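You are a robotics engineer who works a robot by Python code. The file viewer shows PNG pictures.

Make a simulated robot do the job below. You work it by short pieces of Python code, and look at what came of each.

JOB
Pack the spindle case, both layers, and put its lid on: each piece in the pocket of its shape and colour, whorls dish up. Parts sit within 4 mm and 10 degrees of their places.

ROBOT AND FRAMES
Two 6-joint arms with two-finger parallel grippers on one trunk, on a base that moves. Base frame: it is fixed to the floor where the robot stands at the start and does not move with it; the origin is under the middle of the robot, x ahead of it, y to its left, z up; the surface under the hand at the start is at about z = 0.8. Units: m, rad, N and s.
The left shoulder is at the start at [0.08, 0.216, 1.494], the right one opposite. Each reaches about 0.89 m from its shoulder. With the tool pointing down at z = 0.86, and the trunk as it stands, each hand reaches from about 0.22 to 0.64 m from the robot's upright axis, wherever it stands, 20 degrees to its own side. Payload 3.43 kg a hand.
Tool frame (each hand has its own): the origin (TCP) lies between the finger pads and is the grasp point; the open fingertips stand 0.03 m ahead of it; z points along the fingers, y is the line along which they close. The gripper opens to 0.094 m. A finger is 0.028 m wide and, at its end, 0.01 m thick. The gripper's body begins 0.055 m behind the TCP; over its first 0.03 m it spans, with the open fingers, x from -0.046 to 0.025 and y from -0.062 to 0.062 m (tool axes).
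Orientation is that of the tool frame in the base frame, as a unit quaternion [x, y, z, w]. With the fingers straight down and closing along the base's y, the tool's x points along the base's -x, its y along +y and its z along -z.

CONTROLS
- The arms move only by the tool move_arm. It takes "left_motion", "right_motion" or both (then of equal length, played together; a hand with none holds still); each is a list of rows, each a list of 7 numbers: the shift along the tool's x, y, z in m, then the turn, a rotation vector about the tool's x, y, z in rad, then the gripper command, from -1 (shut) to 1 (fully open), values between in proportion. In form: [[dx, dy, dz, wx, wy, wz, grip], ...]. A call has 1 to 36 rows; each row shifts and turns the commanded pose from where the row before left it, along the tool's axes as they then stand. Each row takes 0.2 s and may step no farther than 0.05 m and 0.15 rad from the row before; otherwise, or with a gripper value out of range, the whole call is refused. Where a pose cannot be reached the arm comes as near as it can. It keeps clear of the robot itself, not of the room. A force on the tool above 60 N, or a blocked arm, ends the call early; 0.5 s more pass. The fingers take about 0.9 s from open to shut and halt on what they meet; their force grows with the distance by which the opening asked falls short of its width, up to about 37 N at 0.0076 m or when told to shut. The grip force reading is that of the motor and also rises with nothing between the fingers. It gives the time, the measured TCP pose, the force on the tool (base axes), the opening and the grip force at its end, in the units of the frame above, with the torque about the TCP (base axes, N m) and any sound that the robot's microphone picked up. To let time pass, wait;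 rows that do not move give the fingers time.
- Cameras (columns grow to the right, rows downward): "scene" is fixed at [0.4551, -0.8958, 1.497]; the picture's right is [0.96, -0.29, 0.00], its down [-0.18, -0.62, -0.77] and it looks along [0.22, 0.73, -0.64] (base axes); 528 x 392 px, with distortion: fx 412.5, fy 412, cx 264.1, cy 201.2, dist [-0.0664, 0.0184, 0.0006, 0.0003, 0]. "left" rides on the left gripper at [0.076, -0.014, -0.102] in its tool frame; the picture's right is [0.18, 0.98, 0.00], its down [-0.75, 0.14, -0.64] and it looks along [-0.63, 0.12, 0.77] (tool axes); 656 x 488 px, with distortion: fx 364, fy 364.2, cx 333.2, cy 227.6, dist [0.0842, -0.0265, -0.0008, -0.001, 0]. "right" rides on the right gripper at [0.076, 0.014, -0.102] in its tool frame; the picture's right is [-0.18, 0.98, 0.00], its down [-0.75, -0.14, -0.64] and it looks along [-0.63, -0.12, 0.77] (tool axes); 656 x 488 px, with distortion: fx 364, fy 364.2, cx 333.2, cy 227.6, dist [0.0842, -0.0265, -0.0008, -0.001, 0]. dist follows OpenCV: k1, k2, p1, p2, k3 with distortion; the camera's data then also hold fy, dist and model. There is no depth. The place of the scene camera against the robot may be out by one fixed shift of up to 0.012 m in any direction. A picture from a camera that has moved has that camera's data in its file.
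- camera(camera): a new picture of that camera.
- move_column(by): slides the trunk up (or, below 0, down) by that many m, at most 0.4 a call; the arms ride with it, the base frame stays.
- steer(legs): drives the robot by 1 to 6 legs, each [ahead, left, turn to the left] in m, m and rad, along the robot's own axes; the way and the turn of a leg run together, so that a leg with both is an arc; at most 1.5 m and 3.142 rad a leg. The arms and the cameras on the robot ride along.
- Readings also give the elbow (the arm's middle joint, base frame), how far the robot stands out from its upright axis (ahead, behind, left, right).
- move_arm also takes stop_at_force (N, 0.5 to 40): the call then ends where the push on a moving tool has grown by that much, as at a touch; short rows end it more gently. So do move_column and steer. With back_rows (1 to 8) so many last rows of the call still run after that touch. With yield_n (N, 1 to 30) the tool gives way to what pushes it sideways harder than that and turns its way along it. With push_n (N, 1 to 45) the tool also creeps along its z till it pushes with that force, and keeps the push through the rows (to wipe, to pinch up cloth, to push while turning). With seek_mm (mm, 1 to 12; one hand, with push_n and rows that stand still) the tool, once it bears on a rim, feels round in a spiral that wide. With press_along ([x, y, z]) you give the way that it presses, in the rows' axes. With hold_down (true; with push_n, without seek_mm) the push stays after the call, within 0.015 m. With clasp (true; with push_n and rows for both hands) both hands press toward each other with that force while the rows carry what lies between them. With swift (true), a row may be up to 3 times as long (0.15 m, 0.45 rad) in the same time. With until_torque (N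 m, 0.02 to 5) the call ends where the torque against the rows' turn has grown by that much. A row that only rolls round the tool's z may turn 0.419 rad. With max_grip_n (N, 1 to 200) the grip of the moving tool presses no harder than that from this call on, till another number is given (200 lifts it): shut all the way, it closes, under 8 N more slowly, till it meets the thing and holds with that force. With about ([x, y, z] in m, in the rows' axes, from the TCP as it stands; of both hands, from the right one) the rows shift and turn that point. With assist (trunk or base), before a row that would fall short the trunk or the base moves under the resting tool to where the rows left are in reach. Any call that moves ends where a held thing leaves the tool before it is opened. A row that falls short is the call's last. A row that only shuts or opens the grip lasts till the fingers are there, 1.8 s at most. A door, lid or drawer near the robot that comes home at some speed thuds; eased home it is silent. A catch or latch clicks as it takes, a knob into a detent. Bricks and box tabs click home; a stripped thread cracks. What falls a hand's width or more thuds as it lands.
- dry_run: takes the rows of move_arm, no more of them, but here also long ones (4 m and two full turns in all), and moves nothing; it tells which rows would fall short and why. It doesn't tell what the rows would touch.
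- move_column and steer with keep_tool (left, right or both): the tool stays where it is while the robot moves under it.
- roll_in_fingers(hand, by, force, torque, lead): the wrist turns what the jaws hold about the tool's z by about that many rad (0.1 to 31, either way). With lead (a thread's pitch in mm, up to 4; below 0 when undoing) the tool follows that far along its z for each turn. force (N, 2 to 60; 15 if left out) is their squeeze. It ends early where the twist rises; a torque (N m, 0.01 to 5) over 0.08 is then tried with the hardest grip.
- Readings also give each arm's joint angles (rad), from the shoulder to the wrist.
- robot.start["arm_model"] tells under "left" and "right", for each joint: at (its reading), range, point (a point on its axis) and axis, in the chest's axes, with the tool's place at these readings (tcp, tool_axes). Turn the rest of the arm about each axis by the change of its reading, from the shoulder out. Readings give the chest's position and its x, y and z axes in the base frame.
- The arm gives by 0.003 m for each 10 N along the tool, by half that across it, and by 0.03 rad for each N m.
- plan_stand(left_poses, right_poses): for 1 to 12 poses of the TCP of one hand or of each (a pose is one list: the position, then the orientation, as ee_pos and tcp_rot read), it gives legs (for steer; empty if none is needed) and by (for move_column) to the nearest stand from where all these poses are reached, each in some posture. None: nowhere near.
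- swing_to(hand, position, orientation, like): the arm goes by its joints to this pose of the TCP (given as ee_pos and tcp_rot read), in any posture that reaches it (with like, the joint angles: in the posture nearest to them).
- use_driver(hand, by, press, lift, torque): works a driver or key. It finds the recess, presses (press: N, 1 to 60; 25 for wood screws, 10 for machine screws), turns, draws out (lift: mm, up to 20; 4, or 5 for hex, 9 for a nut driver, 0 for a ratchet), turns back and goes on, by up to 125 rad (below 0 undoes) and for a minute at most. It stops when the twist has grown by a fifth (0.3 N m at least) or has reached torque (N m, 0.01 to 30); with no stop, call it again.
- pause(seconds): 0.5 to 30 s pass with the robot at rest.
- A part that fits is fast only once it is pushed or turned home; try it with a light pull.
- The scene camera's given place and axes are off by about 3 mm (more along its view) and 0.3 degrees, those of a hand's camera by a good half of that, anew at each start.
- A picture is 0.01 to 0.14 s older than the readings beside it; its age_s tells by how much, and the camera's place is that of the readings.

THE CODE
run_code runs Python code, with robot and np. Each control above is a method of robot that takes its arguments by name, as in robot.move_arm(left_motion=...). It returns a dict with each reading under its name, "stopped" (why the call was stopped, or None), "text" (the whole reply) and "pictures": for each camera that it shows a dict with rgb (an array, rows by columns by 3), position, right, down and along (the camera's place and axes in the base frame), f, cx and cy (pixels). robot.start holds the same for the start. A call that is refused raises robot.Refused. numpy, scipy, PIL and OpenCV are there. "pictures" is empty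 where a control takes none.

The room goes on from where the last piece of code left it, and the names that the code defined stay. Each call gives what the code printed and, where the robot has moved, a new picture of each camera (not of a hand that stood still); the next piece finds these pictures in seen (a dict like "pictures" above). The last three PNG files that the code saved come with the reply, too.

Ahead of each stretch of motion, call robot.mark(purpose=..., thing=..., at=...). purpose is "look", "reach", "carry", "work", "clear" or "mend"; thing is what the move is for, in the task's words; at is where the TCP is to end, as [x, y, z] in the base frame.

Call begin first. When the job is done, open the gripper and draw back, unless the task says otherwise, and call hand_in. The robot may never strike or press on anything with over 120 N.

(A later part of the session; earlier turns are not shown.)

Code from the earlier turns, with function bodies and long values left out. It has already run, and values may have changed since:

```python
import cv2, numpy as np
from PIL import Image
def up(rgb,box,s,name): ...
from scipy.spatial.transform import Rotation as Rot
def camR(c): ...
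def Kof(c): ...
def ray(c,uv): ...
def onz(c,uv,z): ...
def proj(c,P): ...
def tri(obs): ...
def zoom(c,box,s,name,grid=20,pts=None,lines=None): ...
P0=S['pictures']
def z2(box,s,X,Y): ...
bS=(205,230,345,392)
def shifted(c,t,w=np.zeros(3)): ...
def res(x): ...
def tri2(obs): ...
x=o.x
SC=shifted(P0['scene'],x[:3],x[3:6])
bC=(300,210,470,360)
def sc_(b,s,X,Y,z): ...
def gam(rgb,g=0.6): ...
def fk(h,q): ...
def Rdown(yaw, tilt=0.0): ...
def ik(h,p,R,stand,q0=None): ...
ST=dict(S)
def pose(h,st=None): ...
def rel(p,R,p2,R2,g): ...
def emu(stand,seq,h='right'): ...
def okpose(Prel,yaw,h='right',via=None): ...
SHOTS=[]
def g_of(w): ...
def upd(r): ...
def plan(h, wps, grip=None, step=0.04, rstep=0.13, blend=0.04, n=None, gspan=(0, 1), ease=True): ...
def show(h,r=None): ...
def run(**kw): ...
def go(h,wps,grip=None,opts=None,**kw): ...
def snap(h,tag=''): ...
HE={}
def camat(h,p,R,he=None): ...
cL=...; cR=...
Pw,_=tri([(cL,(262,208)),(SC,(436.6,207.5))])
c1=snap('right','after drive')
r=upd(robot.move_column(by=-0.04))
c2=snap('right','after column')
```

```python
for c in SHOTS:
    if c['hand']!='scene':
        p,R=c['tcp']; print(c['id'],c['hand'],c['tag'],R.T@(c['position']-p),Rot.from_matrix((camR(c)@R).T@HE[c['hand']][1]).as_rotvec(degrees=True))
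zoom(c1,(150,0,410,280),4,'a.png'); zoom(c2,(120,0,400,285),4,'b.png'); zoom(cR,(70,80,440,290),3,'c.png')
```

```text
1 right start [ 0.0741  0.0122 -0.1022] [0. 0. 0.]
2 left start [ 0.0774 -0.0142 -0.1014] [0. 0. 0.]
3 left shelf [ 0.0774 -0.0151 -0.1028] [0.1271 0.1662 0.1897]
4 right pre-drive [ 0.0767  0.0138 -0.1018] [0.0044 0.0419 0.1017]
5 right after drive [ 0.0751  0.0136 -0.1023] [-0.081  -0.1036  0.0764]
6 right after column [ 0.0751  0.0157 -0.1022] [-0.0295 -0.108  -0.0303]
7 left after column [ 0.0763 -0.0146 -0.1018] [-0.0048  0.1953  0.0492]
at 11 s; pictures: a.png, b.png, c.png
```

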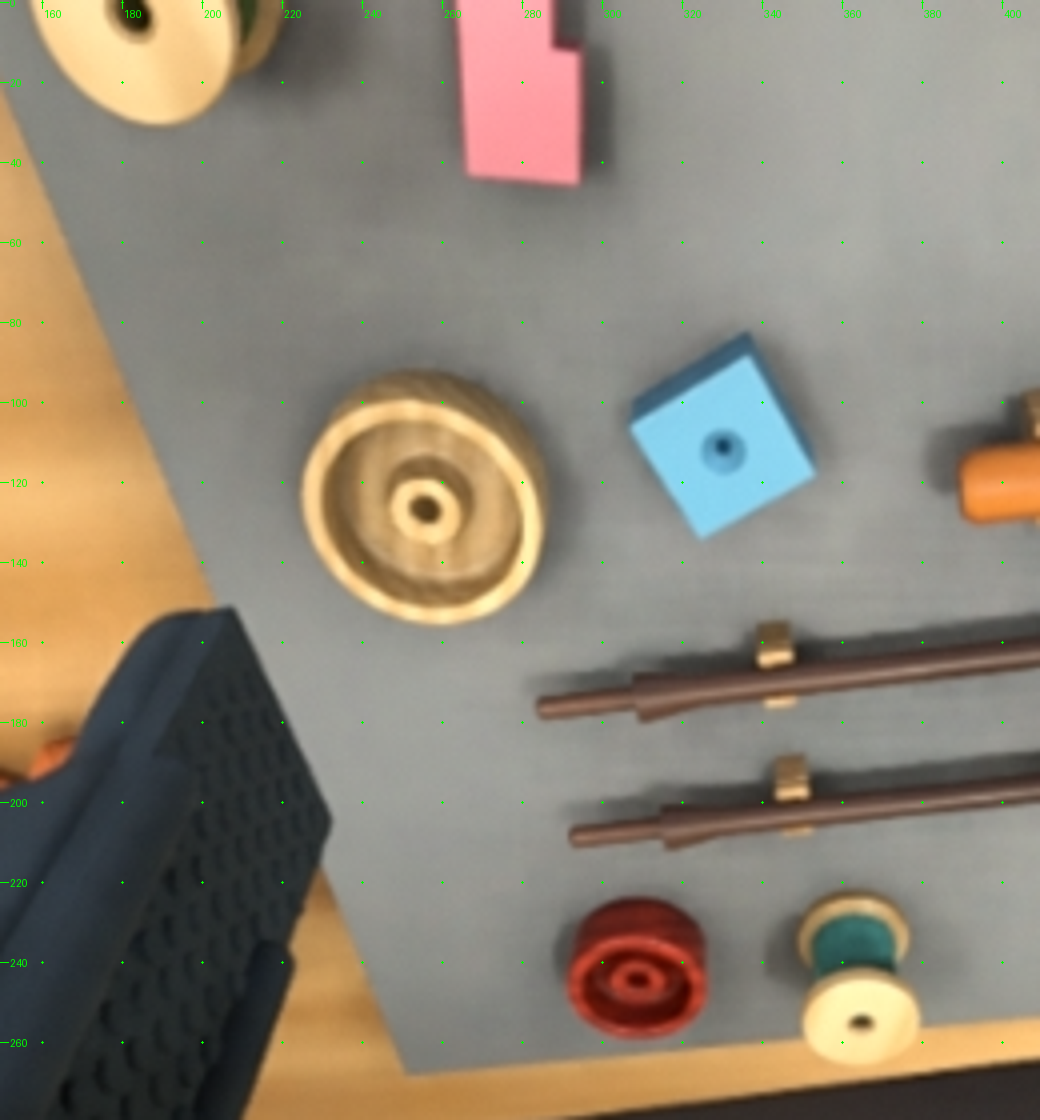

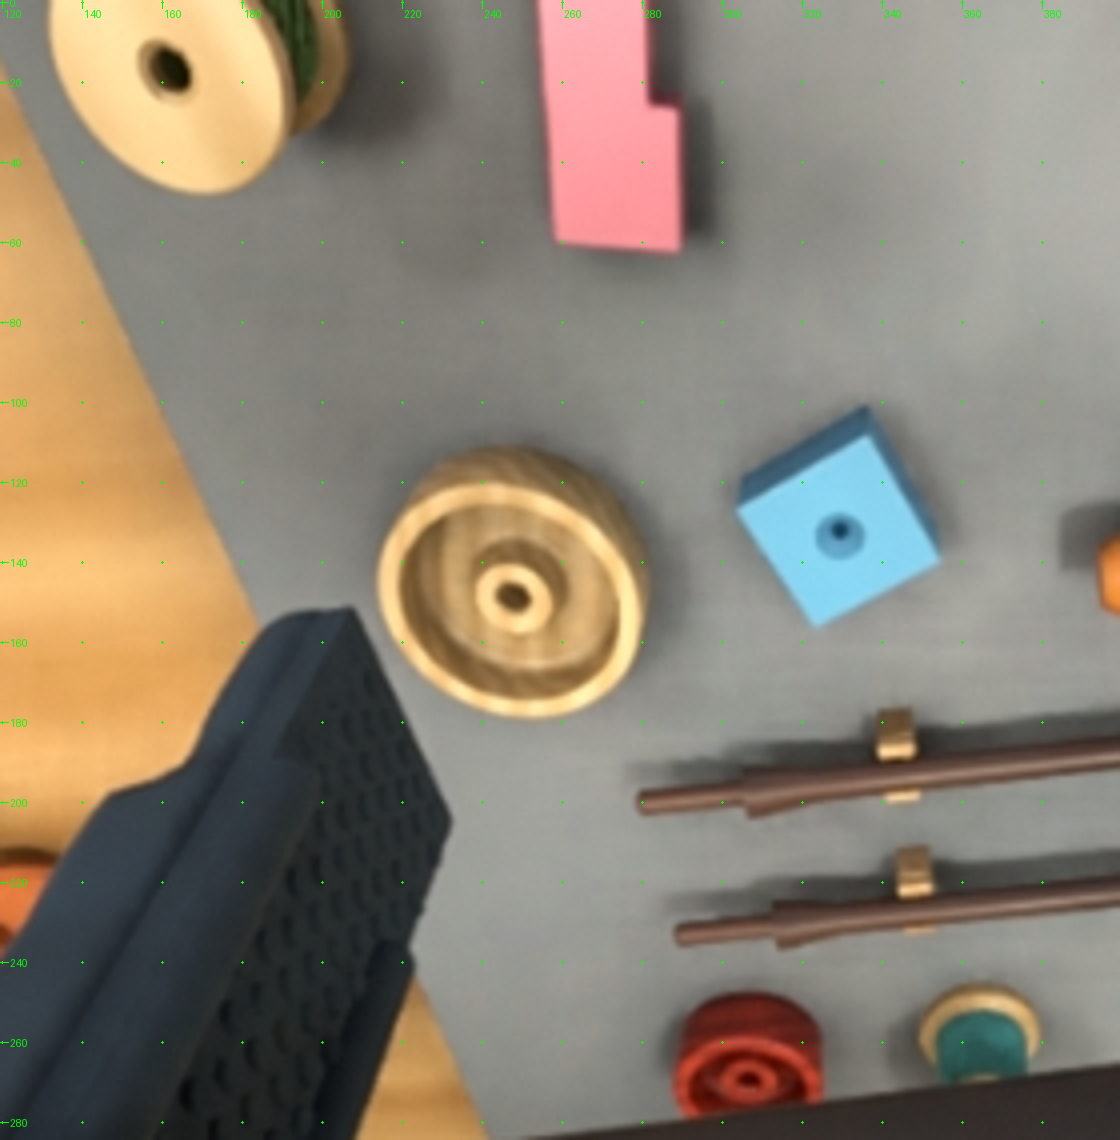

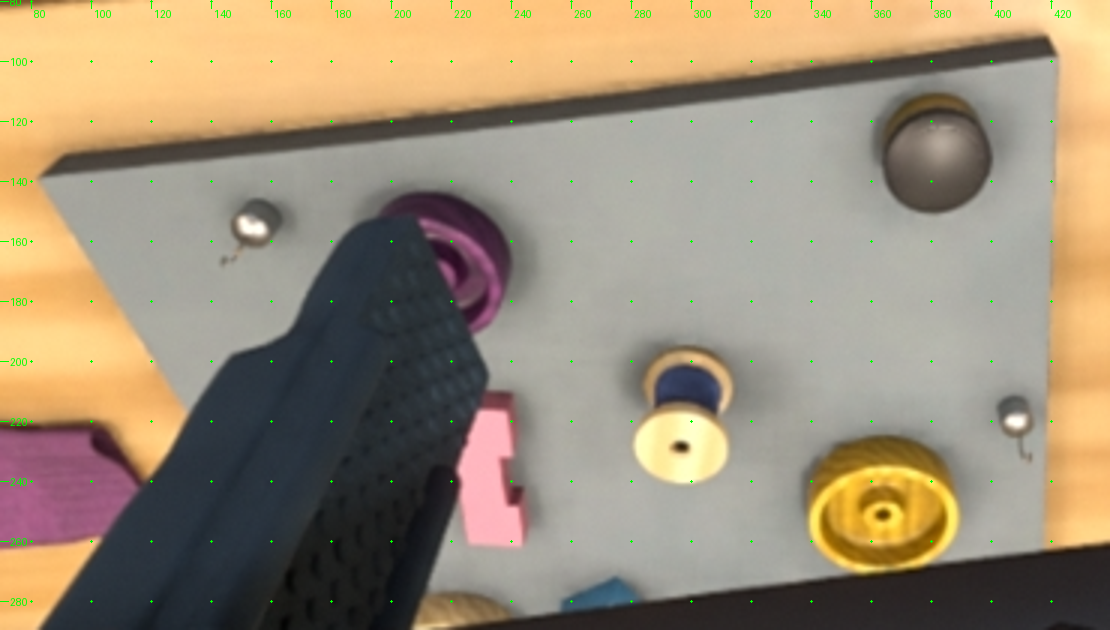

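```python
from scipy.ndimage import map_coordinates, gaussian_filter, gaussian_filter1d
from scipy.sparse import lil_matrix
# nominal (given) hand-eye
def nomHE(h):
    L=[c for c in SHOTS if c['hand']==h]
    Rm=Rot.from_matrix([camR(c)@c['tcp'][1] for c in L]).mean().as_matrix()
    return np.array([0.076,0.014 if h=='right' else -0.014,-0.102]),Rm
HE={h:nomHE(h) for h in('left','right')}
CAL={'left':np.zeros(6),'right':np.zeros(6),'scene':np.array(x[:6])}
def prior_pose(c):
    p,R=c['tcp']; t,Rc=HE[c['hand']]
    R2=camR(c).T@Rc; Rm=Rot.from_matrix([R,R2,R2]).mean().as_matrix()
    return (p+(c['position']-Rm@t))/2,Rm
def tcp_of(c,d=None):
    if 'pp' not in c: c['pp']=prior_pose(c)
    d=c.get('d',np.zeros(6)) if d is None else d
    return c['pp'][0]+d[:3],Rot.from_rotvec(d[3:]).as_matrix()@c['pp'][1]
def heof(h,cal=None):
    cal=CAL[h] if cal is None else cal
    return HE[h][0]+cal[:3],HE[h][1]@Rot.from_rotvec(cal[3:]).as_matrix().T
def C(c,d=None,cal=None):
    if isinstance(c,int): c=SHOTS[c]
    h=c['hand']
    if h=='scene':
        cal=CAL[h] if cal is None else cal; o=shifted(c,cal[:3],cal[3:])
    else:
        o=camat(h,*tcp_of(c,d),he=heof(h,cal)); o['rgb']=c['rgb']
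    return o
def toolcam(h,cal=None): return camat(h,np.zeros(3),np.eye(3),he=heof(h,cal))
# shapes: circle [x,y,z,r]; rect [x,y,z,yaw,a,b] (a along its x, b along its y); point [x,y,z]
SH={}; OBS=[]
def curve(kind,q,t):
    if kind=='circle': return np.c_[q[0]+q[3]*np.cos(t),q[1]+q[3]*np.sin(t),np.full(len(t),q[2])]
    if kind=='point': return np.tile(q[:3],(len(t),1))
    if kind=='rect':
        k=np.floor(t).astype(int)%4; f=t-np.floor(t); cr=np.array([[-1,-1],[1,-1],[1,1],[-1,1],[-1,-1]])*np.array(q[4:6])/2
        xy=cr[k]+(cr[k+1]-cr[k])*f[:,None]; c_,s_=np.cos(q[3]),np.sin(q[3])
        return np.c_[q[0]+c_*xy[:,0]-s_*xy[:,1],q[1]+s_*xy[:,0]+c_*xy[:,1],np.full(len(t),q[2])]
def tdef(kind,sides=None,n=48):
    if kind=='circle':
        a,b=sides or (0,360); return np.radians(np.linspace(a,b,n,endpoint=False))
    return np.concatenate([k+np.linspace(.06,.94,n//3) for k in (sides or (0,1,2,3))])  # sides: 0:-y 1:+x 2:+y 3:-x
def gripmask(c):
    M=np.zeros(c['rgb'].shape[:2],np.uint8)
    if c['hand']=='scene': return M
    T=toolcam(c['hand']); w=c['width']/2
    boxes=[[(-.026,.026),(-.063,.063),(-.14,-.054)]]
    for s in(-1,1):
        boxes+=[[(-.015,.015),(s*(w-.0005),s*(w+.011)),(-.06,.031)],[(-.017,.017),(s*(w-.0005),s*(w+.017)),(-.06,.002)],[(-.018,.018),(s*(w-.002),s*(w+.024)),(-.06,-.046)]]
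    for b in boxes[1:]:
        P=np.array([[x_,y_,z_] for x_ in np.linspace(*b[0],3) for y_ in b[1] for z_ in np.linspace(*b[2],3)])
        cv2.fillConvexPoly(M,cv2.convexHull(proj(T,P).round().astype(np.int32)),1)
    poly=[(0,340),(75,300),(575,243),(640,230),(656,260),(656,488),(0,488)] if c['hand']=='right' else [(0,260),(20,235),(80,256),(585,317),(656,345),(656,488),(0,488)]
    cv2.fillPoly(M,[np.array(poly,np.int32)],1); return M
def edges(c,cam,fn,t,search=4,thr=4,chan=None,usemask=True,sig=0.7):
    img=c['rgb'].astype(float); H,W=img.shape[:2]
    uv=proj(cam,fn(t)); tg=proj(cam,fn(t+1e-3))-uv; nr=np.c_[tg[:,1],-tg[:,0]]; nr/=np.linalg.norm(nr,axis=1)[:,None]+1e-12
    M=gripmask(c) if usemask else np.zeros((H,W)); s=np.arange(-search-2,search+2.01,.25); out=[]
    for ti,p,n_ in zip(t,uv,nr):
        if not(3<p[0]<W-4 and 3<p[1]<H-4) or M[int(p[1]),int(p[0])]: continue
        pr=0
        for o_ in(-1,0,1):
            Q=p+s[:,None]*n_+o_*np.array([-n_[1],n_[0]])
            pr=pr+np.stack([map_coordinates(img[...,k],[Q[:,1],Q[:,0]],order=1,mode='nearest') for k in range(3)],1)/3
        g=gaussian_filter1d(pr,sig*4,axis=0,order=1)*4
        m=np.linalg.norm(g,axis=1)/1.7 if chan is None else g@np.array(chan)
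        ok=np.abs(s)<=search; mm=np.where(ok,m*np.exp(-.5*(s/(1.3*search))**2),-1); i=int(np.argmax(mm))
        while 0<i<len(s)-1 and (m[i+1]>m[i] or m[i-1]>m[i]): i+=1 if m[i+1]>m[i] else -1
        if m[i]<thr or abs(s[i])>=search: continue
        dd=(m[i-1]-m[i+1])/(2*(m[i-1]-2*m[i]+m[i+1])-1e-12)
        out.append((ti,*(p+(s[i]+dd*.25)*n_),*n_))
    return np.array(out).reshape(-1,5)
def observe(sid,name,sides=None,search=4,n=48,sg=0.5,**kw):
    global OBS
    c=SHOTS[sid]; kind,q=SH[name]['kind'],SH[name]['q']
    e=edges(c,C(c),lambda t:curve(kind,q,t),tdef(kind,sides,n),search,**kw)
    OBS=[o for o in OBS if not(o['sid']==sid and o['name']==name and o['sides']==sides)]
    if len(e)>=4: OBS.append(dict(sid=sid,name=name,sides=sides,t=e[:,0],uv=e[:,1:3],n=e[:,3:5],sg=sg*np.sqrt(max(1,len(e)/10)),kw=dict(n=n,sg=sg,**kw)))
    return len(e)
def click(sid,name,uv,t=0.,sg=0.5):
    OBS.append(dict(sid=sid,name=name,sides=('click',t),t=np.array([t,t]),uv=np.array([uv,uv],float),n=np.eye(2),sg=sg,kw=None))
def addshape(name,kind,q,sig=None):
    SH[name]=dict(kind=kind,q=np.array(q,float),q0=np.array(q,float),sig=np.array(sig if sig is not None else {'circle':[.02,.02,.01,.01],'point':[.02]*3,'rect':[.02,.02,.01,.2,.02,.02]}[kind]))
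TOOLOBS=[]  # (hand, point in the tool frame, uv, sigma)
LINKS=[]    # functions of a dict of shape parameters -> residual list
def BA(verbose=True,names=None,fixcal=False):
    obs=[o for o in OBS if names is None or o['name'] in names]
    sids=sorted({o['sid'] for o in obs if SHOTS[o['sid']]['hand']!='scene'}); nms=sorted({o['name'] for o in obs})
    idx={};x0=[]
    def add(k,v): idx[k]=slice(len(x0),len(x0)+len(v)); x0.extend(v)
    for h in CAL: add(h,CAL[h])
    for s_ in sids: add(s_,SHOTS[s_].get('d',np.zeros(6)))
    for n_ in nms: add('s'+n_,SH[n_]['q'])
    x0=np.array(x0); cal0={h:CAL[h].copy() for h in CAL}
    blocks=[]
    for o in obs:
        c=SHOTS[o['sid']]; keys=[c['hand'],'s'+o['name']]+([o['sid']] if c['hand']!='scene' else [])
        def f(x,o=o,c=c):
            cam=C(c,x[idx[o['sid']]] if c['hand']!='scene' else None,x[idx[c['hand']]])
            return ((proj(cam,curve(SH[o['name']]['kind'],x[idx['s'+o['name']]],o['t']))-o['uv'])*o['n']).sum(1)
        blocks.append((keys,f,o))
    for h in CAL:
        sg=np.array([.007]*3+[.004]*3) if h=='scene' else np.array([.001]*3+[.0025]*3)
        blocks.append(([h],(lambda x,h=h,sg=sg:(x[idx[h]]-cal0[h])/sg*100) if fixcal else (lambda x,h=h,sg=sg:x[idx[h]]/sg),None))
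    for s_ in sids: blocks.append(([s_],lambda x,s_=s_:x[idx[s_]]/np.array([.0005]*3+[.0012]*3),None))
    for n_ in nms: blocks.append((['s'+n_],lambda x,n_=n_:(x[idx['s'+n_]]-SH[n_]['q0'])/SH[n_]['sig'],None))
    for h,P,uv,sg in TOOLOBS: blocks.append(([h],lambda x,h=h,P=P,uv=uv,sg=sg:(proj(toolcam(h,x[idx[h]]),P)-uv)/sg,None))
    for ns,fn in LINKS:
        if all(n_ in nms for n_ in ns): blocks.append((['s'+n_ for n_ in ns],lambda x,ns=ns,fn=fn:np.atleast_1d(fn(*[x[idx['s'+n_]] for n_ in ns])),None))
    x=x0.copy()
    for it in range(6):
        H=np.zeros((len(x),len(x))); g=np.zeros(len(x))
        for keys,f,o in blocks:
            r=f(x); cols=np.concatenate([np.arange(idx[k].start,idx[k].stop) for k in keys]); J=np.zeros((len(r),len(cols)))
            for j,k in enumerate(cols):
                x[k]+=1e-6; J[:,j]=(f(x)-r)/1e-6; x[k]-=1e-6
            if o is not None:
                sc_=(3.,1.5,.8,.6,.6,.6)[it]; w=1/np.sqrt(1+(r/sc_)**2)/o['sg']; o['r']=r; r=r*w; J=J*w[:,None]
            H[np.ix_(cols,cols)]+=J.T@J; g[cols]+=J.T@r
        x-=np.linalg.solve(H,g)
    sd=np.sqrt(np.diag(np.linalg.inv(H)))
    for h in CAL: CAL[h]=x[idx[h]].copy()
    for s_ in sids: SHOTS[s_]['d']=x[idx[s_]].copy()
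    for n_ in nms: SH[n_]['q']=x[idx['s'+n_]].copy(); SH[n_]['sd']=sd[idx['s'+n_]]
    if verbose:
        for h in CAL: print(h,(CAL[h]*1e3).round(2),'sd',(sd[idx[h]]*1e3).round(2))
        if verbose>1:
            for s_ in sids: print(s_,(SHOTS[s_]['d']*1e3).round(2))
        for n_ in nms: print(n_,SH[n_]['q'],'sd',(SH[n_]['sd']*1e3).round(1),[(o['sid'],len(o['r']),round(float(np.median(np.abs(o['r']))),2)) for o in obs if o['name']==n_])
def reobs(search=2,names=None):
    for o in list(OBS):
        if o['kw'] is not None and(names is None or o['name'] in names): observe(o['sid'],o['name'],o['sides'],search,**o['kw'])
def overlay(sid,box,s,name,names=None,extra=None,grid=20,g=1):
    c=SHOTS[sid]; cam=C(c); L=[]
    for n_ in (names if names is not None else {o['name'] for o in OBS if o['sid']==sid}):
        k=SH[n_]['kind']
        if k!='point': L.append(proj(cam,curve(k,SH[n_]['q'],np.linspace(0,2*np.pi if k=='circle' else 4,81))))
    for P in extra or []: L.append(proj(cam,np.array(P)))
    zoom(gam(c['rgb'],g),box,s,name,grid=grid,lines=L)
# first landmarks
addshape('mat','rect',[.7245,-.4315,.808,-.055,.425,.325]); addshape('pink','rect',[.643,-.4846,.823,-.24,.0715,.023])
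addshape('sq','rect',[.7363,-.4635,.823,np.radians(-45),.031,.031])
print(onz(C(6),[z2((120,0),4,*p) for p in[(736,511),(869,434),(942,560),(817,628)]],.823))
print([ (c['id'],c['hand'],c['tag']) for c in SHOTS])
for sid,nm in((1,'a.png'),(6,'b.png')):
    im=SHOTS[sid]['rgb'].copy(); M=gripmask(SHOTS[sid]); im[M>0]=im[M>0]//2+np.array([60,0,0],np.uint8); zoom(im,(0,0,656,400),2,nm,lines=[proj(C(sid),curve('rect',SH[n]['q'],np.linspace(0,4,81))) for n in SH],grid=0)
```

```text
[[ 0.7263 -0.4842  0.823 ]
 [ 0.7157 -0.4549  0.823 ]
 [ 0.7445 -0.4447  0.823 ]
 [ 0.7551 -0.4734  0.823 ]]
[(0, 'scene', 'start'), (1, 'right', 'start'), (2, 'left', 'start'), (3, 'left', 'shelf'), (4, 'right', 'pre-drive'), (5, 'right', 'after drive'), (6, 'right', 'after column'), (7, 'left', 'after column'), (8, 'scene', '')]
at 11 s; pictures: a.png, b.png
```

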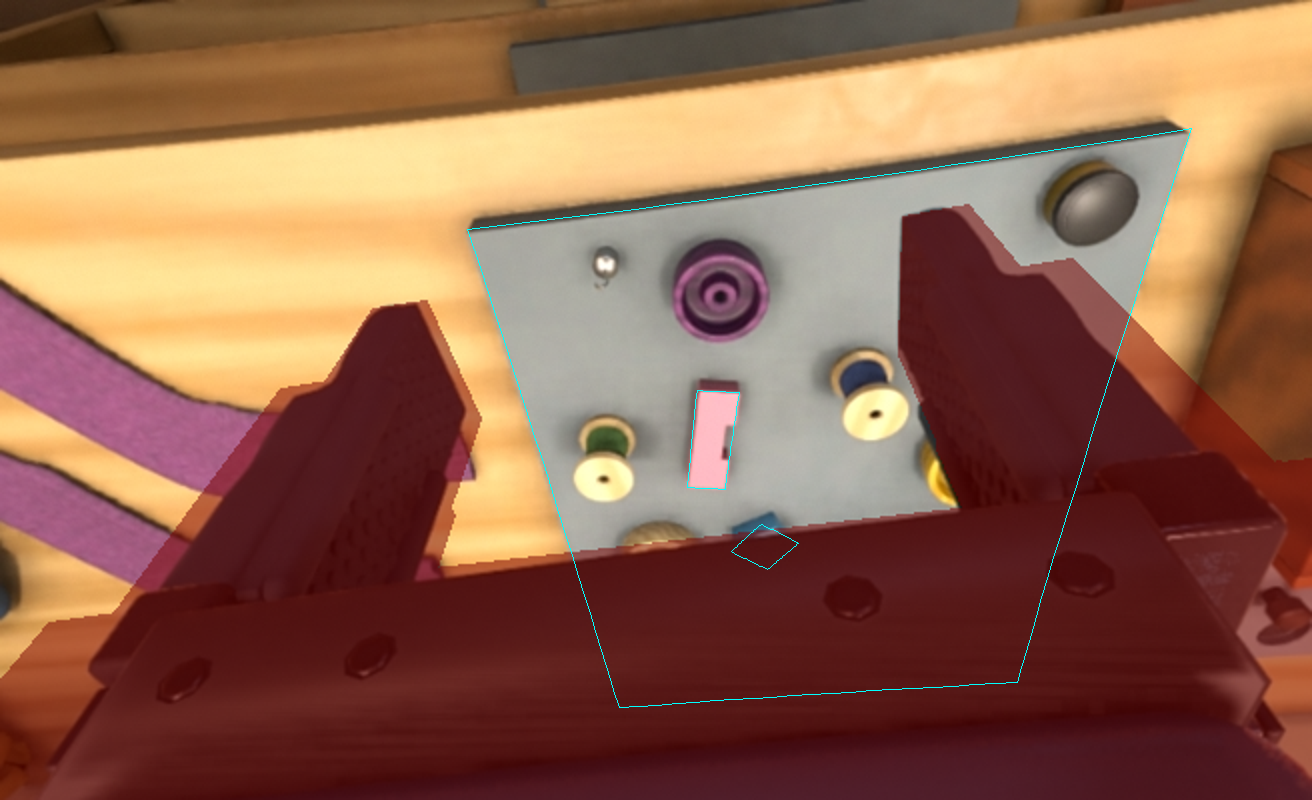

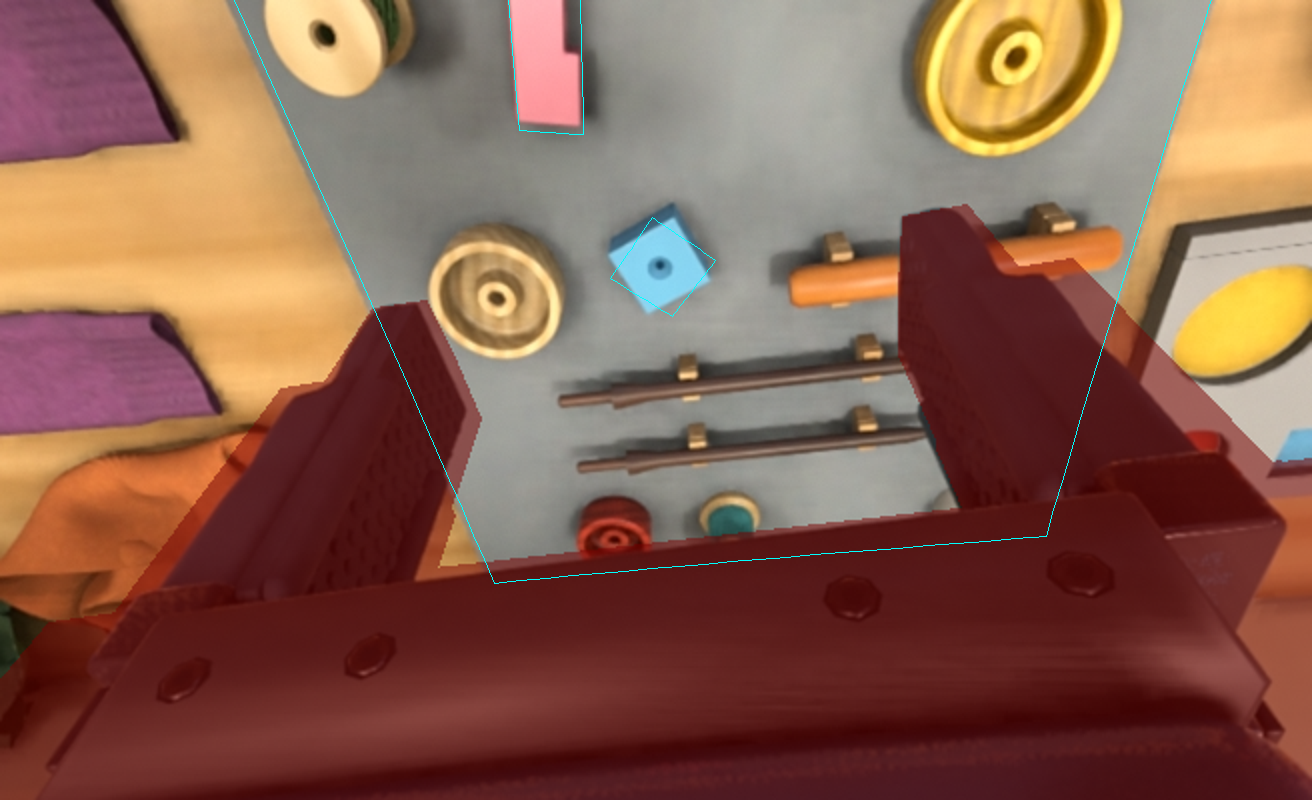

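```python
avg=np.mean([SHOTS[i]['rgb'] for i in(1,4,5,6)],0).astype(np.uint8)
T=toolcam('right')
pts=[proj(T,[x_,y_,.03]) for x_ in(.014,-.014) for y_ in(-.047,.047,-.057,.057)]
zoom(gam(avg,.6),(50,135,250,325),6,'a.png',grid=10,pts=pts); zoom(gam(avg,.6),(435,90,650,275),6,'b.png',grid=10,pts=pts)
print(np.array(pts))
zoom(gam(SHOTS[8]['rgb'],.8),(250,95,370,290),6,'c.png',grid=10)
```

```text
[[212.4775 153.5701]
 [452.7148 111.6023]
 [188.6175 157.3921]
 [481.2836 106.2137]
 [237.5021 208.7102]
 [450.6314 175.9322]
 [216.2346 211.869 ]
 [475.6901 171.951 ]]
at 11 s; pictures: a.png, b.png, c.png
```

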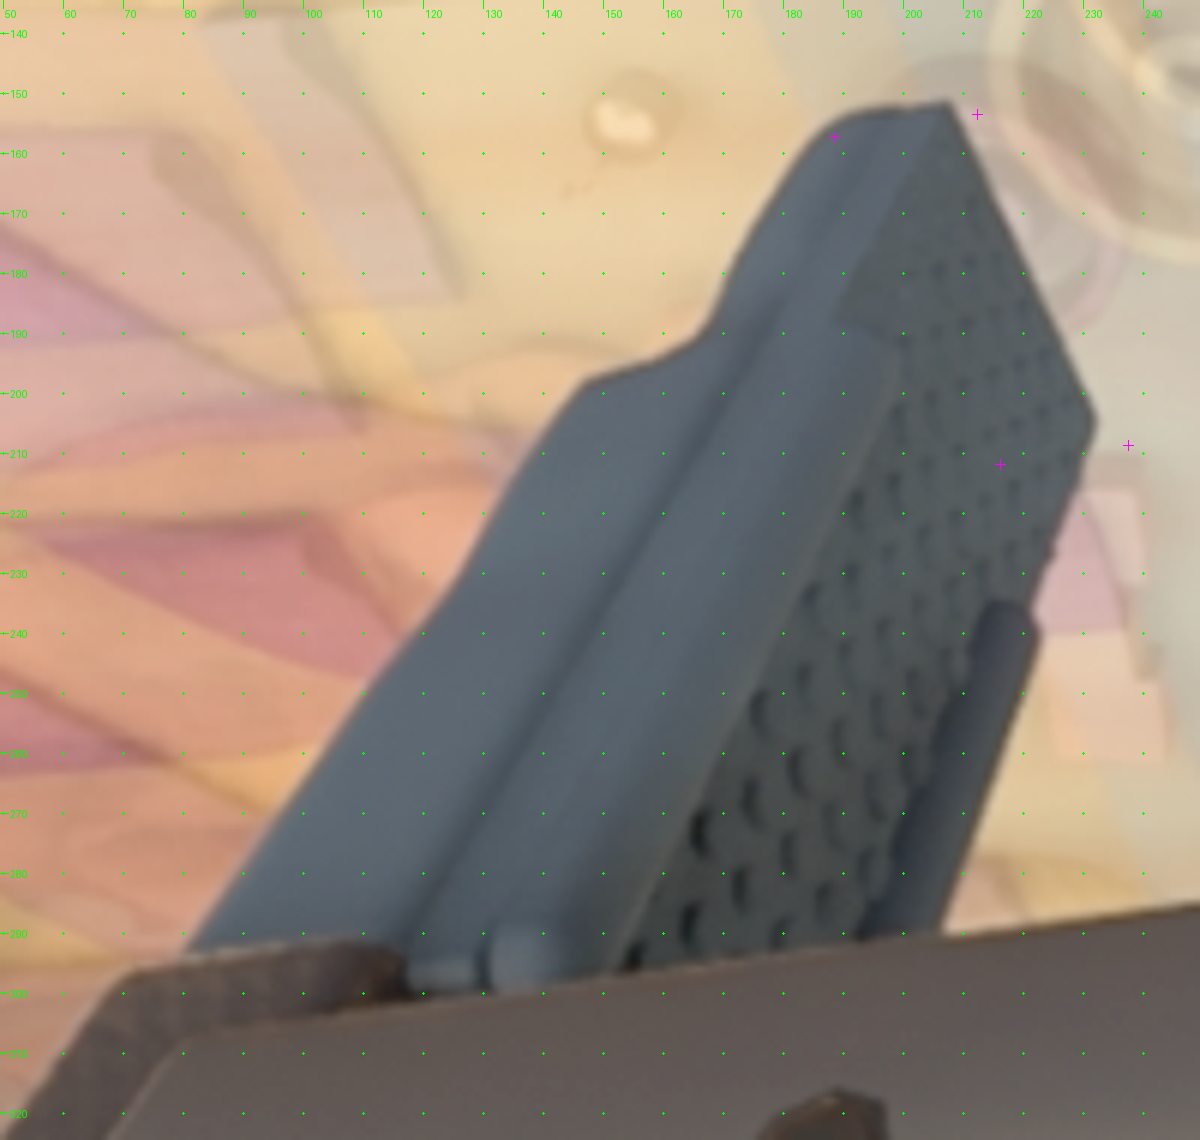

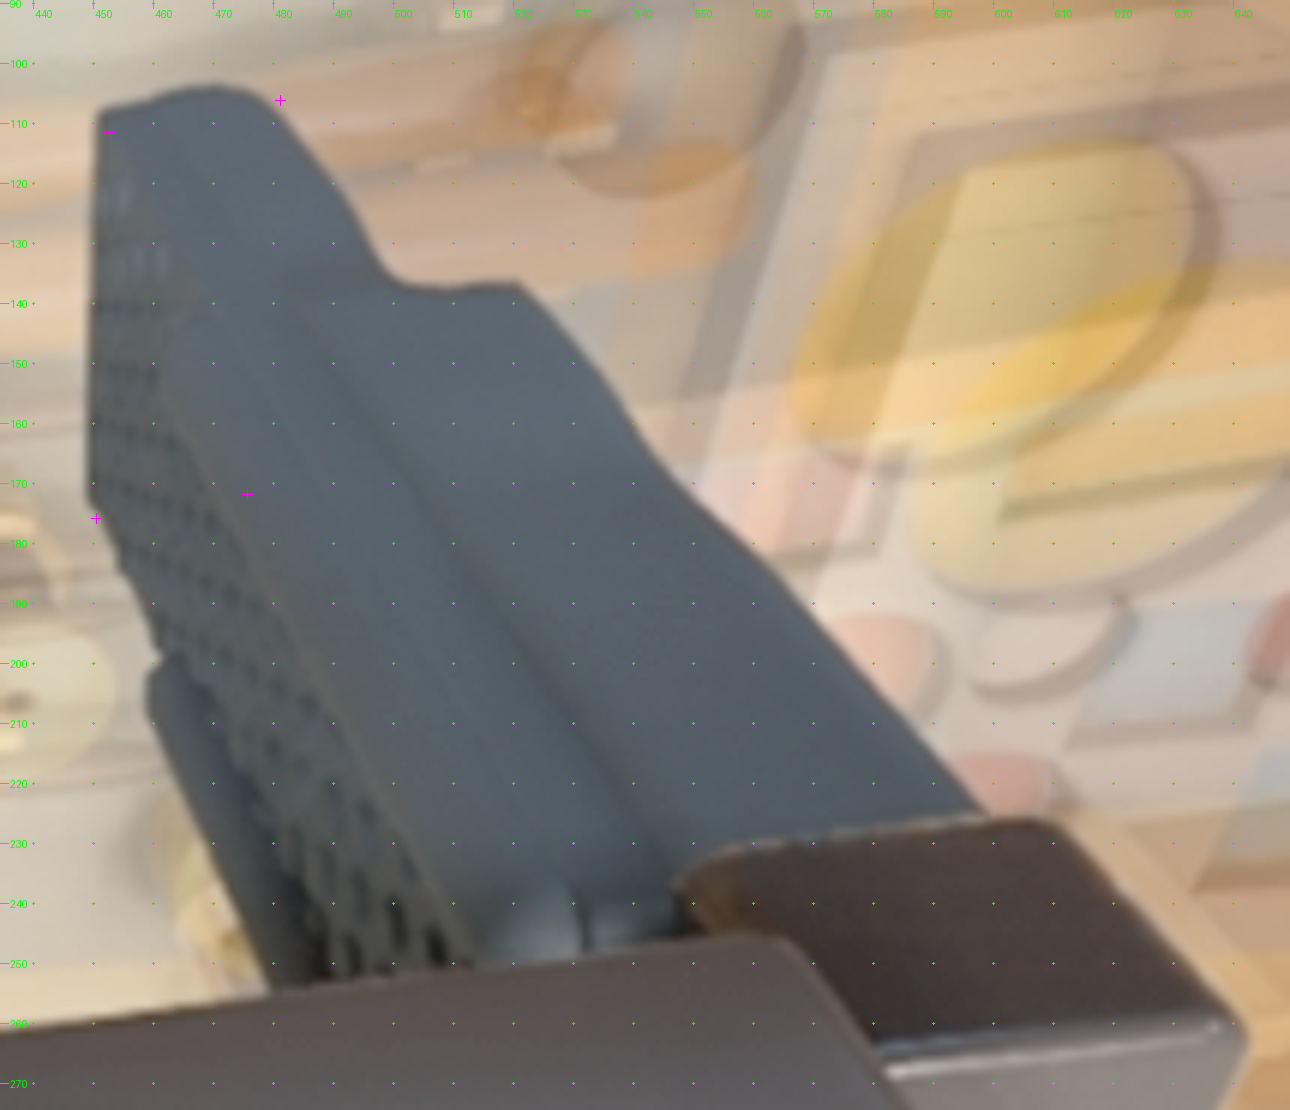

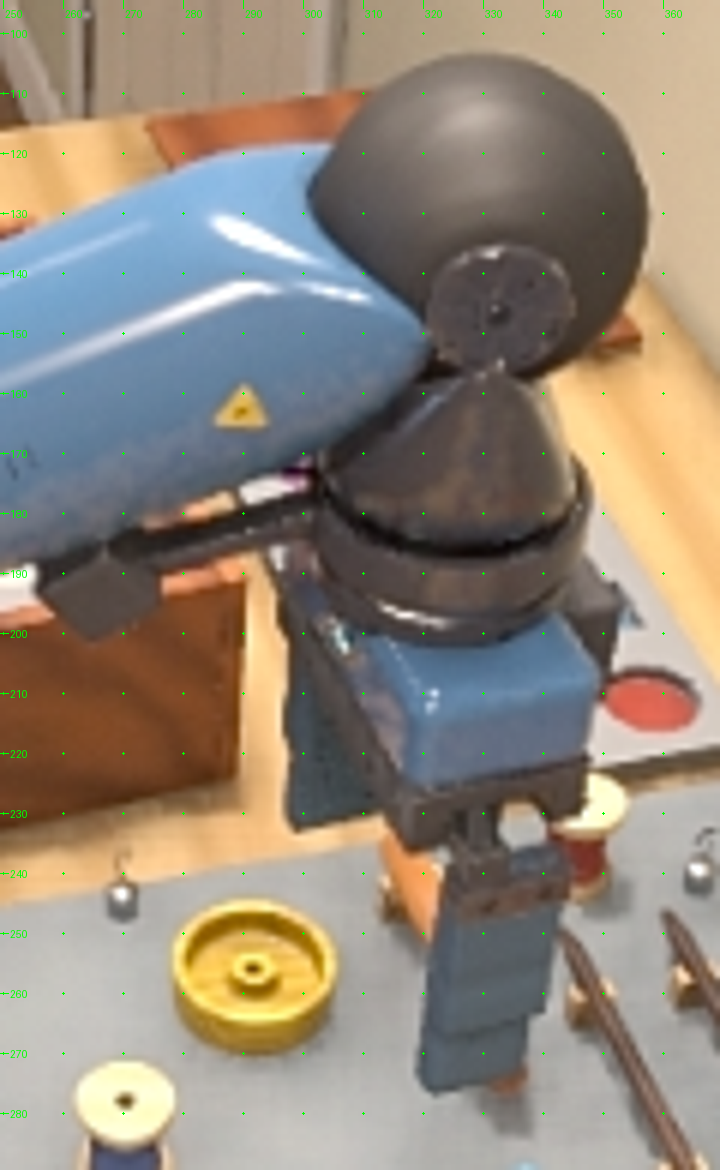

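```python
import inspect
TOOLOBS[:]=[('right',np.array(P),np.array(uv),0.8) for P,uv in [((.014,-.047,.03),(207.8,151.2)),((-.014,-.047,.03),(232.7,205.0)),((.014,.047,.03),(450.7,107.5)),((-.014,.047,.03),(448.7,172.8))]]
avgL=np.mean([SHOTS[i]['rgb'] for i in(2,3,7)],0).astype(np.uint8)
T=toolcam('left'); pts=[proj(T,[x_,y_,.03]) for x_ in(.014,-.014) for y_ in(-.047,.047)]; print(np.array(pts))
zoom(gam(avgL,.6),(170,90,490,230),4,'a.png',grid=10,pts=pts)
OBS=[]
SH['sq']['q'][:]=SH['sq']['q0'][:]=[.7363,-.4638,.823,np.radians(20),.031,.031]
# rough clicks first
def ck(sid,name,box,s,X,Y,t=0.,sg=0.6): click(sid,name,z2(box,s,X,Y),t,sg)
b1=(220,40);b4=(70,80);b5=(150,0);b6=(120,0)
for n_,p in {'gh':(.6356,-.546,.85),'bh':(.6185,-.3986,.85),'th':(.892,-.456,.85),'ph':(.5506,-.4675,.826),'ch':(.7366,-.534,.826),'yh':(.686,-.3356,.826),'rh':(.886,-.519,.826)}.items(): addshape(n_,'point',p)
ck(1,'gh',b1,3,245,598);ck(0,'gh',bS,7,703,766);ck(6,'gh',b6,4,166,70)
ck(1,'bh',b1,3,653,501);ck(0,'bh',bS,7,462,338);ck(4,'bh',b4,3,681,447)
ck(0,'th',bC,7,752,410);ck(5,'th',b5,4,861,1023)
ck(1,'ph',b1,3,421,324);ck(0,'ph',bS,7,294,646)
ck(0,'ch',bC,7,374,817);ck(5,'ch',b5,4,425,510);ck(6,'ch',b6,4,513,597)
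ck(0,'yh',bS,7,610,185);ck(4,'yh',b4,3,883,515);click(6,'yh',(508,29),sg=1.);click(5,'yh',(490,14),sg=1.)
ck(0,'rh',bC,7,835,636);ck(5,'rh',b5,4,637,980);ck(6,'rh',b6,4,749,1080)
ck(1,'mat',b1,3,42,229,0.);ck(1,'mat',b1,3,1124,79,3.);ck(4,'mat',b4,3,38,178,0.);ck(4,'mat',b4,3,1058,56,3.);ck(5,'mat',b5,4,406,1076,1.)
ck(0,'mat',bS,7,232,1130,0.);ck(0,'mat',bS,7,47,159,3.);ck(0,'mat',bC,7,1127,887,1.)
for X,Y,t in((387,465,0.),(449,467,3.),(429,613,2.),(372,610,1.)): ck(1,'pink',b1,3,X,Y,t)
for X,Y,t in((512,657,0.),(509,588,3.),(768,580,2.),(777,650,1.)): ck(0,'pink',bS,7,X,Y,t)
ck(5,'pink',b5,4,467,176,1.);ck(5,'pink',b5,4,580,185,2.);ck(6,'pink',b6,4,555,242,1.);ck(6,'pink',b6,4,681,253,2.)
for X,Y,t in((736,511,0.),(869,434,3.),(942,560,2.),(817,628,1.)): ck(6,'sq',b6,4,X,Y,t)
for X,Y,t in((629,427,0.),(750,354,3.),(817,472,2.),(701,539,1.)): ck(5,'sq',b5,4,X,Y,t)
for X,Y,t in((258,680,0.),(185,612,3.),(266,554,2.),(340,622,1.)): ck(0,'sq',bC,7,X,Y,t,1.)
import re
CALSG=np.array([.0017]*3+[.003]*3)
```

```text
[[214.3723 111.8993]
 [454.4292 154.5165]
 [216.3225 176.2196]
 [429.3943 209.5276]]
at 11 s; pictures: a.png
```

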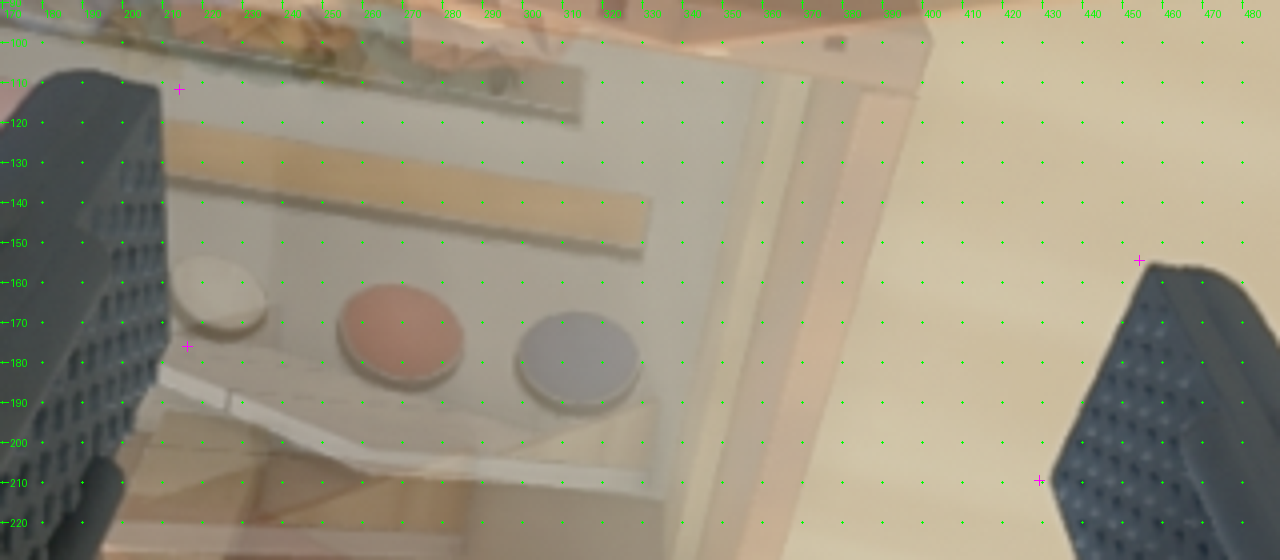

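```python
def BA(verbose=True,names=None,fixcal=False,pr=None):
    obs=[o for o in OBS if names is None or o['name'] in names]
    sids=sorted({o['sid'] for o in obs if SHOTS[o['sid']]['hand']!='scene'}); nms=sorted({o['name'] for o in obs})
    idx={};x0=[]
    def add(k,v): idx[k]=slice(len(x0),len(x0)+len(v)); x0.extend(v)
    for h in CAL: add(h,CAL[h])
    for s_ in sids: add(s_,SHOTS[s_].get('d',np.zeros(6)))
    for n_ in nms: add('s'+n_,SH[n_]['q'])
    x=np.array(x0); blocks=[]
    for h in CAL:
        sg=np.array([.007]*3+[.004]*3) if h=='scene' else CALSG
        blocks.append(([h],lambda x,h=h,sg=sg:x[idx[h]]/sg))
    for s_ in sids: blocks.append(([s_],lambda x,s_=s_:x[idx[s_]]/np.array([.0005]*3+[.0012]*3)))
    for n_ in nms: blocks.append((['s'+n_],lambda x,n_=n_:(x[idx['s'+n_]]-SH[n_]['q0'])/SH[n_]['sig']))
    for h,P,uv,sg in TOOLOBS: blocks.append(([h],lambda x,h=h,P=P,uv=uv,sg=sg:(proj(toolcam(h,x[idx[h]]),P)-uv)/sg))
    for ns,fn in LINKS:
        if all(n_ in nms for n_ in ns): blocks.append((['s'+n_ for n_ in ns],lambda x,ns=ns,fn=fn:np.atleast_1d(fn(*[x[idx['s'+n_]] for n_ in ns]))))
    colsof=lambda keys:np.concatenate([np.arange(idx[k].start,idx[k].stop) for k in keys])
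    for it in range(5):
        H=np.zeros((len(x),len(x))); g=np.zeros(len(x))
        for keys,f in blocks:
            r=f(x); cols=colsof(keys); J=np.zeros((len(r),len(cols)))
            for j,k in enumerate(cols):
                x[k]+=1e-6; J[:,j]=(f(x)-r)/1e-6; x[k]-=1e-6
            H[np.ix_(cols,cols)]+=J.T@J; g[cols]+=J.T@r
        for sid in sorted({o['sid'] for o in obs}):
            c=SHOTS[sid]; h=c['hand']; oo=[o for o in obs if o['sid']==sid]; ck_=colsof([h]+([sid] if h!='scene' else []))
            mk=lambda:C(c,x[idx[sid]] if h!='scene' else None,x[idx[h]])
            Ps=[curve(SH[o['name']]['kind'],x[idx['s'+o['name']]],o['t']) for o in oo]; PA=np.vstack(Ps); cam=mk(); u0=proj(cam,PA)
            NN=np.vstack([o['n'] for o in oo]); Jc=np.zeros((len(PA),len(ck_)))
            for j,k in enumerate(ck_):
                x[k]+=1e-6; Jc[:,j]=((proj(mk(),PA)-u0)*NN).sum(1)/1e-6; x[k]-=1e-6
            JP=np.stack([((proj(cam,PA+1e-6*e)-u0)*NN).sum(1)/1e-6 for e in np.eye(3)],1); a=0
            for o,P in zip(oo,Ps):
                sl=slice(a,a+len(P)); a+=len(P); cs_=colsof(['s'+o['name']]); q=x[cs_]; kind=SH[o['name']]['kind']
                Js=np.stack([((curve(kind,q+1e-6*e,o['t'])-P)*JP[sl]).sum(1)/1e-6 for e in np.eye(len(q))],1)
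                r=((u0[sl]-o['uv'])*o['n']).sum(1); o['r']=r; w=1/np.sqrt(1+(r/(3.,1.5,.8,.6,.6)[it])**2)/o['sg']
                J=np.c_[Jc[sl],Js]*w[:,None]; cols=np.r_[ck_,cs_]; H[np.ix_(cols,cols)]+=J.T@J; g[cols]+=J.T@(r*w)
        x-=np.linalg.solve(H,g)
    sd=np.sqrt(np.diag(np.linalg.inv(H)))
    for h in CAL: CAL[h]=x[idx[h]].copy()
    for s_ in sids: SHOTS[s_]['d']=x[idx[s_]].copy()
    for n_ in nms: SH[n_]['q']=x[idx['s'+n_]].copy(); SH[n_]['sd']=sd[idx['s'+n_]]
    if verbose:
        for h in CAL: print(h,(CAL[h]*1e3).round(2),'sd',(sd[idx[h]]*1e3).round(2))
        for s_ in (sids if verbose>1 else sids[-2:]): print(s_,(SHOTS[s_]['d']*1e3).round(2))
        for n_ in (nms if pr is None else pr):
            if n_ in nms: print(n_,SH[n_]['q'],'sd',(SH[n_]['sd']*1e3).round(1),[(o['sid'],len(o['r']),round(float(np.median(np.abs(o['r']))),2)) for o in obs if o['name']==n_ and o['kw'] is not None][-8:])
BA(0)
for sid in(0,1,4,5,6):
    observe(sid,'mat',search=2,n=72); 
for sid in(0,1,5,6): observe(sid,'pink',(0,1,3),search=2,n=24)
for sid in(0,5,6): observe(sid,'sq',search=2,n=24)
BA(2)
```

```text
left [0. 0. 0. 0. 0. 0.] sd [1.7 1.7 1.7 3.  3.  3. ]
right [-1.81  1.05  0.67  0.46 -1.49 -0.2 ] sd [0.38 0.35 0.46 1.88 2.1  1.67]
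scene [ 2.68  3.72 -8.39 -1.64  1.04  0.44] sd [2.31 2.34 2.6  2.93 2.85 2.4 ]
1 [ 0.24  0.05  0.32  0.23 -0.29 -0.17]
4 [-0.31  0.16  0.    0.09  0.41  0.11]
5 [-0.06  0.01  0.07 -0.2  -0.06  0.29]
6 [ 0.13 -0.24 -0.41 -0.29 -0.12 -0.27]
bh [ 0.6175 -0.398   0.854 ] sd [1.1 0.6 1.5] []
ch [ 0.7351 -0.5313  0.8303] sd [1.  0.8 1.8] []
gh [ 0.635  -0.5435  0.8541] sd [0.7 0.7 1.3] []
mat [ 0.7233 -0.4319  0.8147 -0.0546  0.42    0.3201] sd [0.9 0.6 1.1 1.8 1.2 1. ] [(0, 88, 0.26), (1, 41, 0.09), (4, 40, 0.07), (5, 36, 0.07), (6, 11, 0.07)]
ph [ 0.5507 -0.4658  0.8302] sd [1.1 0.7 2.1] []
pink [ 0.6419 -0.4827  0.8275 -0.2496  0.0698  0.0218] sd [0.6 0.5 1.1 5.6 0.4 0.3] [(0, 24, 0.13), (1, 24, 0.12), (5, 11, 0.06), (6, 12, 0.11)]
rh [ 0.883  -0.517   0.8305] sd [1.8 0.9 1.8] []
sq [ 0.7339 -0.463   0.8303  0.3469  0.0299  0.0299] sd [0.8 0.5 1.3 7.2 0.2 0.2] [(0, 32, 0.05), (5, 32, 0.06), (6, 32, 0.05)]
th [ 0.8883 -0.4544  0.8546] sd [2.  0.9 2.1] []
yh [ 0.6851 -0.3354  0.8306] sd [0.8 0.8 1.5] []
at 11 s; pictures: none, as the robot has not moved
```

```python
# fingertip geometry as a shared nuisance
CAL['fing']=np.zeros(6)
TOOLOBS[:]=[]
FING=[('right',P,uv) for P,uv in [((.014,-.047,.03),(207.8,151.2)),((-.014,-.047,.03),(232.7,205.0)),((.014,.047,.03),(450.7,107.5)),((-.014,.047,.03),(448.7,172.8))]]+\
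     [('left',P,uv) for P,uv in [((.014,-.047,.03),(209.6,111.2)),((.014,.047,.03),(456.6,154.8)),((-.014,-.047,.03),(212.2,176.3)),((-.014,.047,.03),(432.1,209.3))]]
EXTRA=[]
def fres(h,P,uv):
    P=np.array(P); return lambda cal,f:(proj(toolcam(h,cal),P+np.array([np.sign(P[0])*f[0],np.sign(P[1])*f[1],f[2]])*0.6)-np.array(uv))/0.5
for h,P,uv in FING: EXTRA.append(([h,'fing'],fres(h,P,uv)))
def BA(verbose=True,names=None,pr=None):
    obs=[o for o in OBS if names is None or o['name'] in names]
    sids=sorted({o['sid'] for o in obs if SHOTS[o['sid']]['hand']!='scene'}); nms=sorted({o['name'] for o in obs})
    idx={};x0=[]
    def add(k,v): idx[k]=slice(len(x0),len(x0)+len(v)); x0.extend(v)
    for h in CAL: add(h,CAL[h])
    for s_ in sids: add(s_,SHOTS[s_].get('d',np.zeros(6)))
    for n_ in nms: add('s'+n_,SH[n_]['q'])
    x=np.array(x0); blocks=[]
    for h in CAL:
        sg=np.array([.007]*3+[.004]*3) if h=='scene' else CALSG
        blocks.append(([h],lambda x,h=h,sg=sg:x[idx[h]]/sg))
    for s_ in sids: blocks.append(([s_],lambda x,s_=s_:x[idx[s_]]/np.array([.0005]*3+[.0012]*3)))
    for n_ in nms: blocks.append((['s'+n_],lambda x,n_=n_:(x[idx['s'+n_]]-SH[n_]['q0'])/SH[n_]['sig']))
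    for ks,fn in EXTRA:
        if all(k in idx for k in ks): blocks.append((ks,lambda x,ks=ks,fn=fn:np.atleast_1d(fn(*[x[idx[k]] for k in ks]))))
    colsof=lambda keys:np.concatenate([np.arange(idx[k].start,idx[k].stop) for k in keys])
    for it in range(5):
        H=np.zeros((len(x),len(x))); g=np.zeros(len(x))
        for keys,f in blocks:
            r=f(x); cols=colsof(keys); J=np.zeros((len(r),len(cols)))
            for j,k in enumerate(cols):
                x[k]+=1e-6; J[:,j]=(f(x)-r)/1e-6; x[k]-=1e-6
            H[np.ix_(cols,cols)]+=J.T@J; g[cols]+=J.T@r
        for sid in sorted({o['sid'] for o in obs}):
            c=SHOTS[sid]; h=c['hand']; oo=[o for o in obs if o['sid']==sid]; ck_=colsof([h]+([sid] if h!='scene' else []))
            mk=lambda:C(c,x[idx[sid]] if h!='scene' else None,x[idx[h]])
            Ps=[curve(SH[o['name']]['kind'],x[idx['s'+o['name']]],o['t']) for o in oo]; PA=np.vstack(Ps); cam=mk(); u0=proj(cam,PA)
            NN=np.vstack([o['n'] for o in oo]); Jc=np.zeros((len(PA),len(ck_)))
            for j,k in enumerate(ck_):
                x[k]+=1e-6; Jc[:,j]=((proj(mk(),PA)-u0)*NN).sum(1)/1e-6; x[k]-=1e-6
            JP=np.stack([((proj(cam,PA+1e-6*e)-u0)*NN).sum(1)/1e-6 for e in np.eye(3)],1); a=0
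            for o,P in zip(oo,Ps):
                sl=slice(a,a+len(P)); a+=len(P); cs_=colsof(['s'+o['name']]); q=x[cs_]; kind=SH[o['name']]['kind']
                Js=np.stack([((curve(kind,q+1e-6*e,o['t'])-P)*JP[sl]).sum(1)/1e-6 for e in np.eye(len(q))],1)
                r=((u0[sl]-o['uv'])*o['n']).sum(1); o['r']=r; w=1/np.sqrt(1+(r/(3.,1.5,.8,.6,.6)[it])**2)/o['sg']
                J=np.c_[Jc[sl],Js]*w[:,None]; cols=np.r_[ck_,cs_]; H[np.ix_(cols,cols)]+=J.T@J; g[cols]+=J.T@(r*w)
        x-=np.linalg.solve(H,g)
    sd=np.sqrt(np.diag(np.linalg.inv(H)))
    for h in CAL: CAL[h]=x[idx[h]].copy()
    for s_ in sids: SHOTS[s_]['d']=x[idx[s_]].copy()
    for n_ in nms: SH[n_]['q']=x[idx['s'+n_]].copy(); SH[n_]['sd']=sd[idx['s'+n_]]
    if verbose:
        for h in (CAL if verbose>1 else ['right']): print(h,(CAL[h]*1e3).round(2),'sd',(sd[idx[h]]*1e3).round(2))
        for s_ in (sids if verbose>1 else sids[-2:]): print(s_,(SHOTS[s_]['d']*1e3).round(2))
        for n_ in (nms if pr is None else pr):
            if n_ in nms: print(n_,SH[n_]['q'],'sd',(SH[n_]['sd']*1e3).round(1),[(o['sid'],len(o['r']),round(float(np.median(np.abs(o['r']))),2)) for o in obs if o['name']==n_ and o['kw'] is not None][-8:])
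BA(2,pr=['mat'])
print('sp1 end',tri([(C(0),z2(bC,7,539,730)),(C(5),z2(b5,4,537,709)),(C(6),z2(b6,4,638,803))]))
print('sp2 end',tri([(C(0),z2(bC,7,677,698)),(C(5),z2(b5,4,570,837)),(C(6),z2(b6,4,675,936))]))
print(onz(C(0),[z2(bC,7,305,276),z2(bC,7,426,256)],.83))
Rs=Rdown(np.radians(-93.3))
robot.mark(purpose='reach',thing='first spindle',at=[0.795,-0.432,0.858])
r=go('right',[((0.795,-0.425,0.935),Rs)],grip=g_of(0.07))
c=snap('right','over sp1'); print(c['id'])
```

```text
left [-0.86  0.45  1.58 -1.28  0.14  1.98] sd [0.74 0.49 1.02 2.62 2.86 1.97]
right [-0.95  1.33 -1.11  0.76 -0.94 -0.06] sd [0.69 0.36 1.02 1.83 2.1  1.49]
scene [ 1.77  3.66 -6.96 -1.35  1.08  0.48] sd [2.37 2.34 2.73 2.93 2.85 2.35]
fing [-0.24  1.27  0.05  0.    0.    0.  ] sd [0.23 0.68 1.52 3.   3.   3.  ]
1 [ 0.24  0.04  0.33  0.23 -0.29 -0.16]
4 [-0.31  0.17 -0.01  0.12  0.41  0.14]
5 [-0.05  0.01  0.06 -0.19 -0.08  0.29]
6 [ 0.13 -0.25 -0.42 -0.29 -0.12 -0.29]
mat [ 0.7223 -0.4318  0.8163 -0.0546  0.42    0.3201] sd [1.1 0.6 1.4 1.6 1.2 1. ] [(0, 88, 0.26), (1, 41, 0.09), (4, 40, 0.07), (5, 36, 0.07), (6, 11, 0.07)]
sp1 end (array([ 0.7878, -0.5204,  0.833 ]), [array([ 0.1, -0. ]), array([ 0. , -0.2]), array([-0.,  0.])])
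sp2 end (array([ 0.8282, -0.5226,  0.833 ]), [array([-0.1,  0.1]), array([0.1, 0.3]), array([-0., -0.])])
[[ 0.7994 -0.3467  0.83  ]
 [ 0.8397 -0.3499  0.83  ]]
right t=14.5 p [ 0.7942 -0.4249  0.9337] ypr [-93.49  -0.16   0.  ] w 0.07 gf 0.1 F [-0.5, -0.1, -0.9] chest z 1.4536 stopped: None
  >> ["right joints allow a turn about the tool's z of: [1.396, -4.363]"]
9
at 15 s; pictures: scene, right
```

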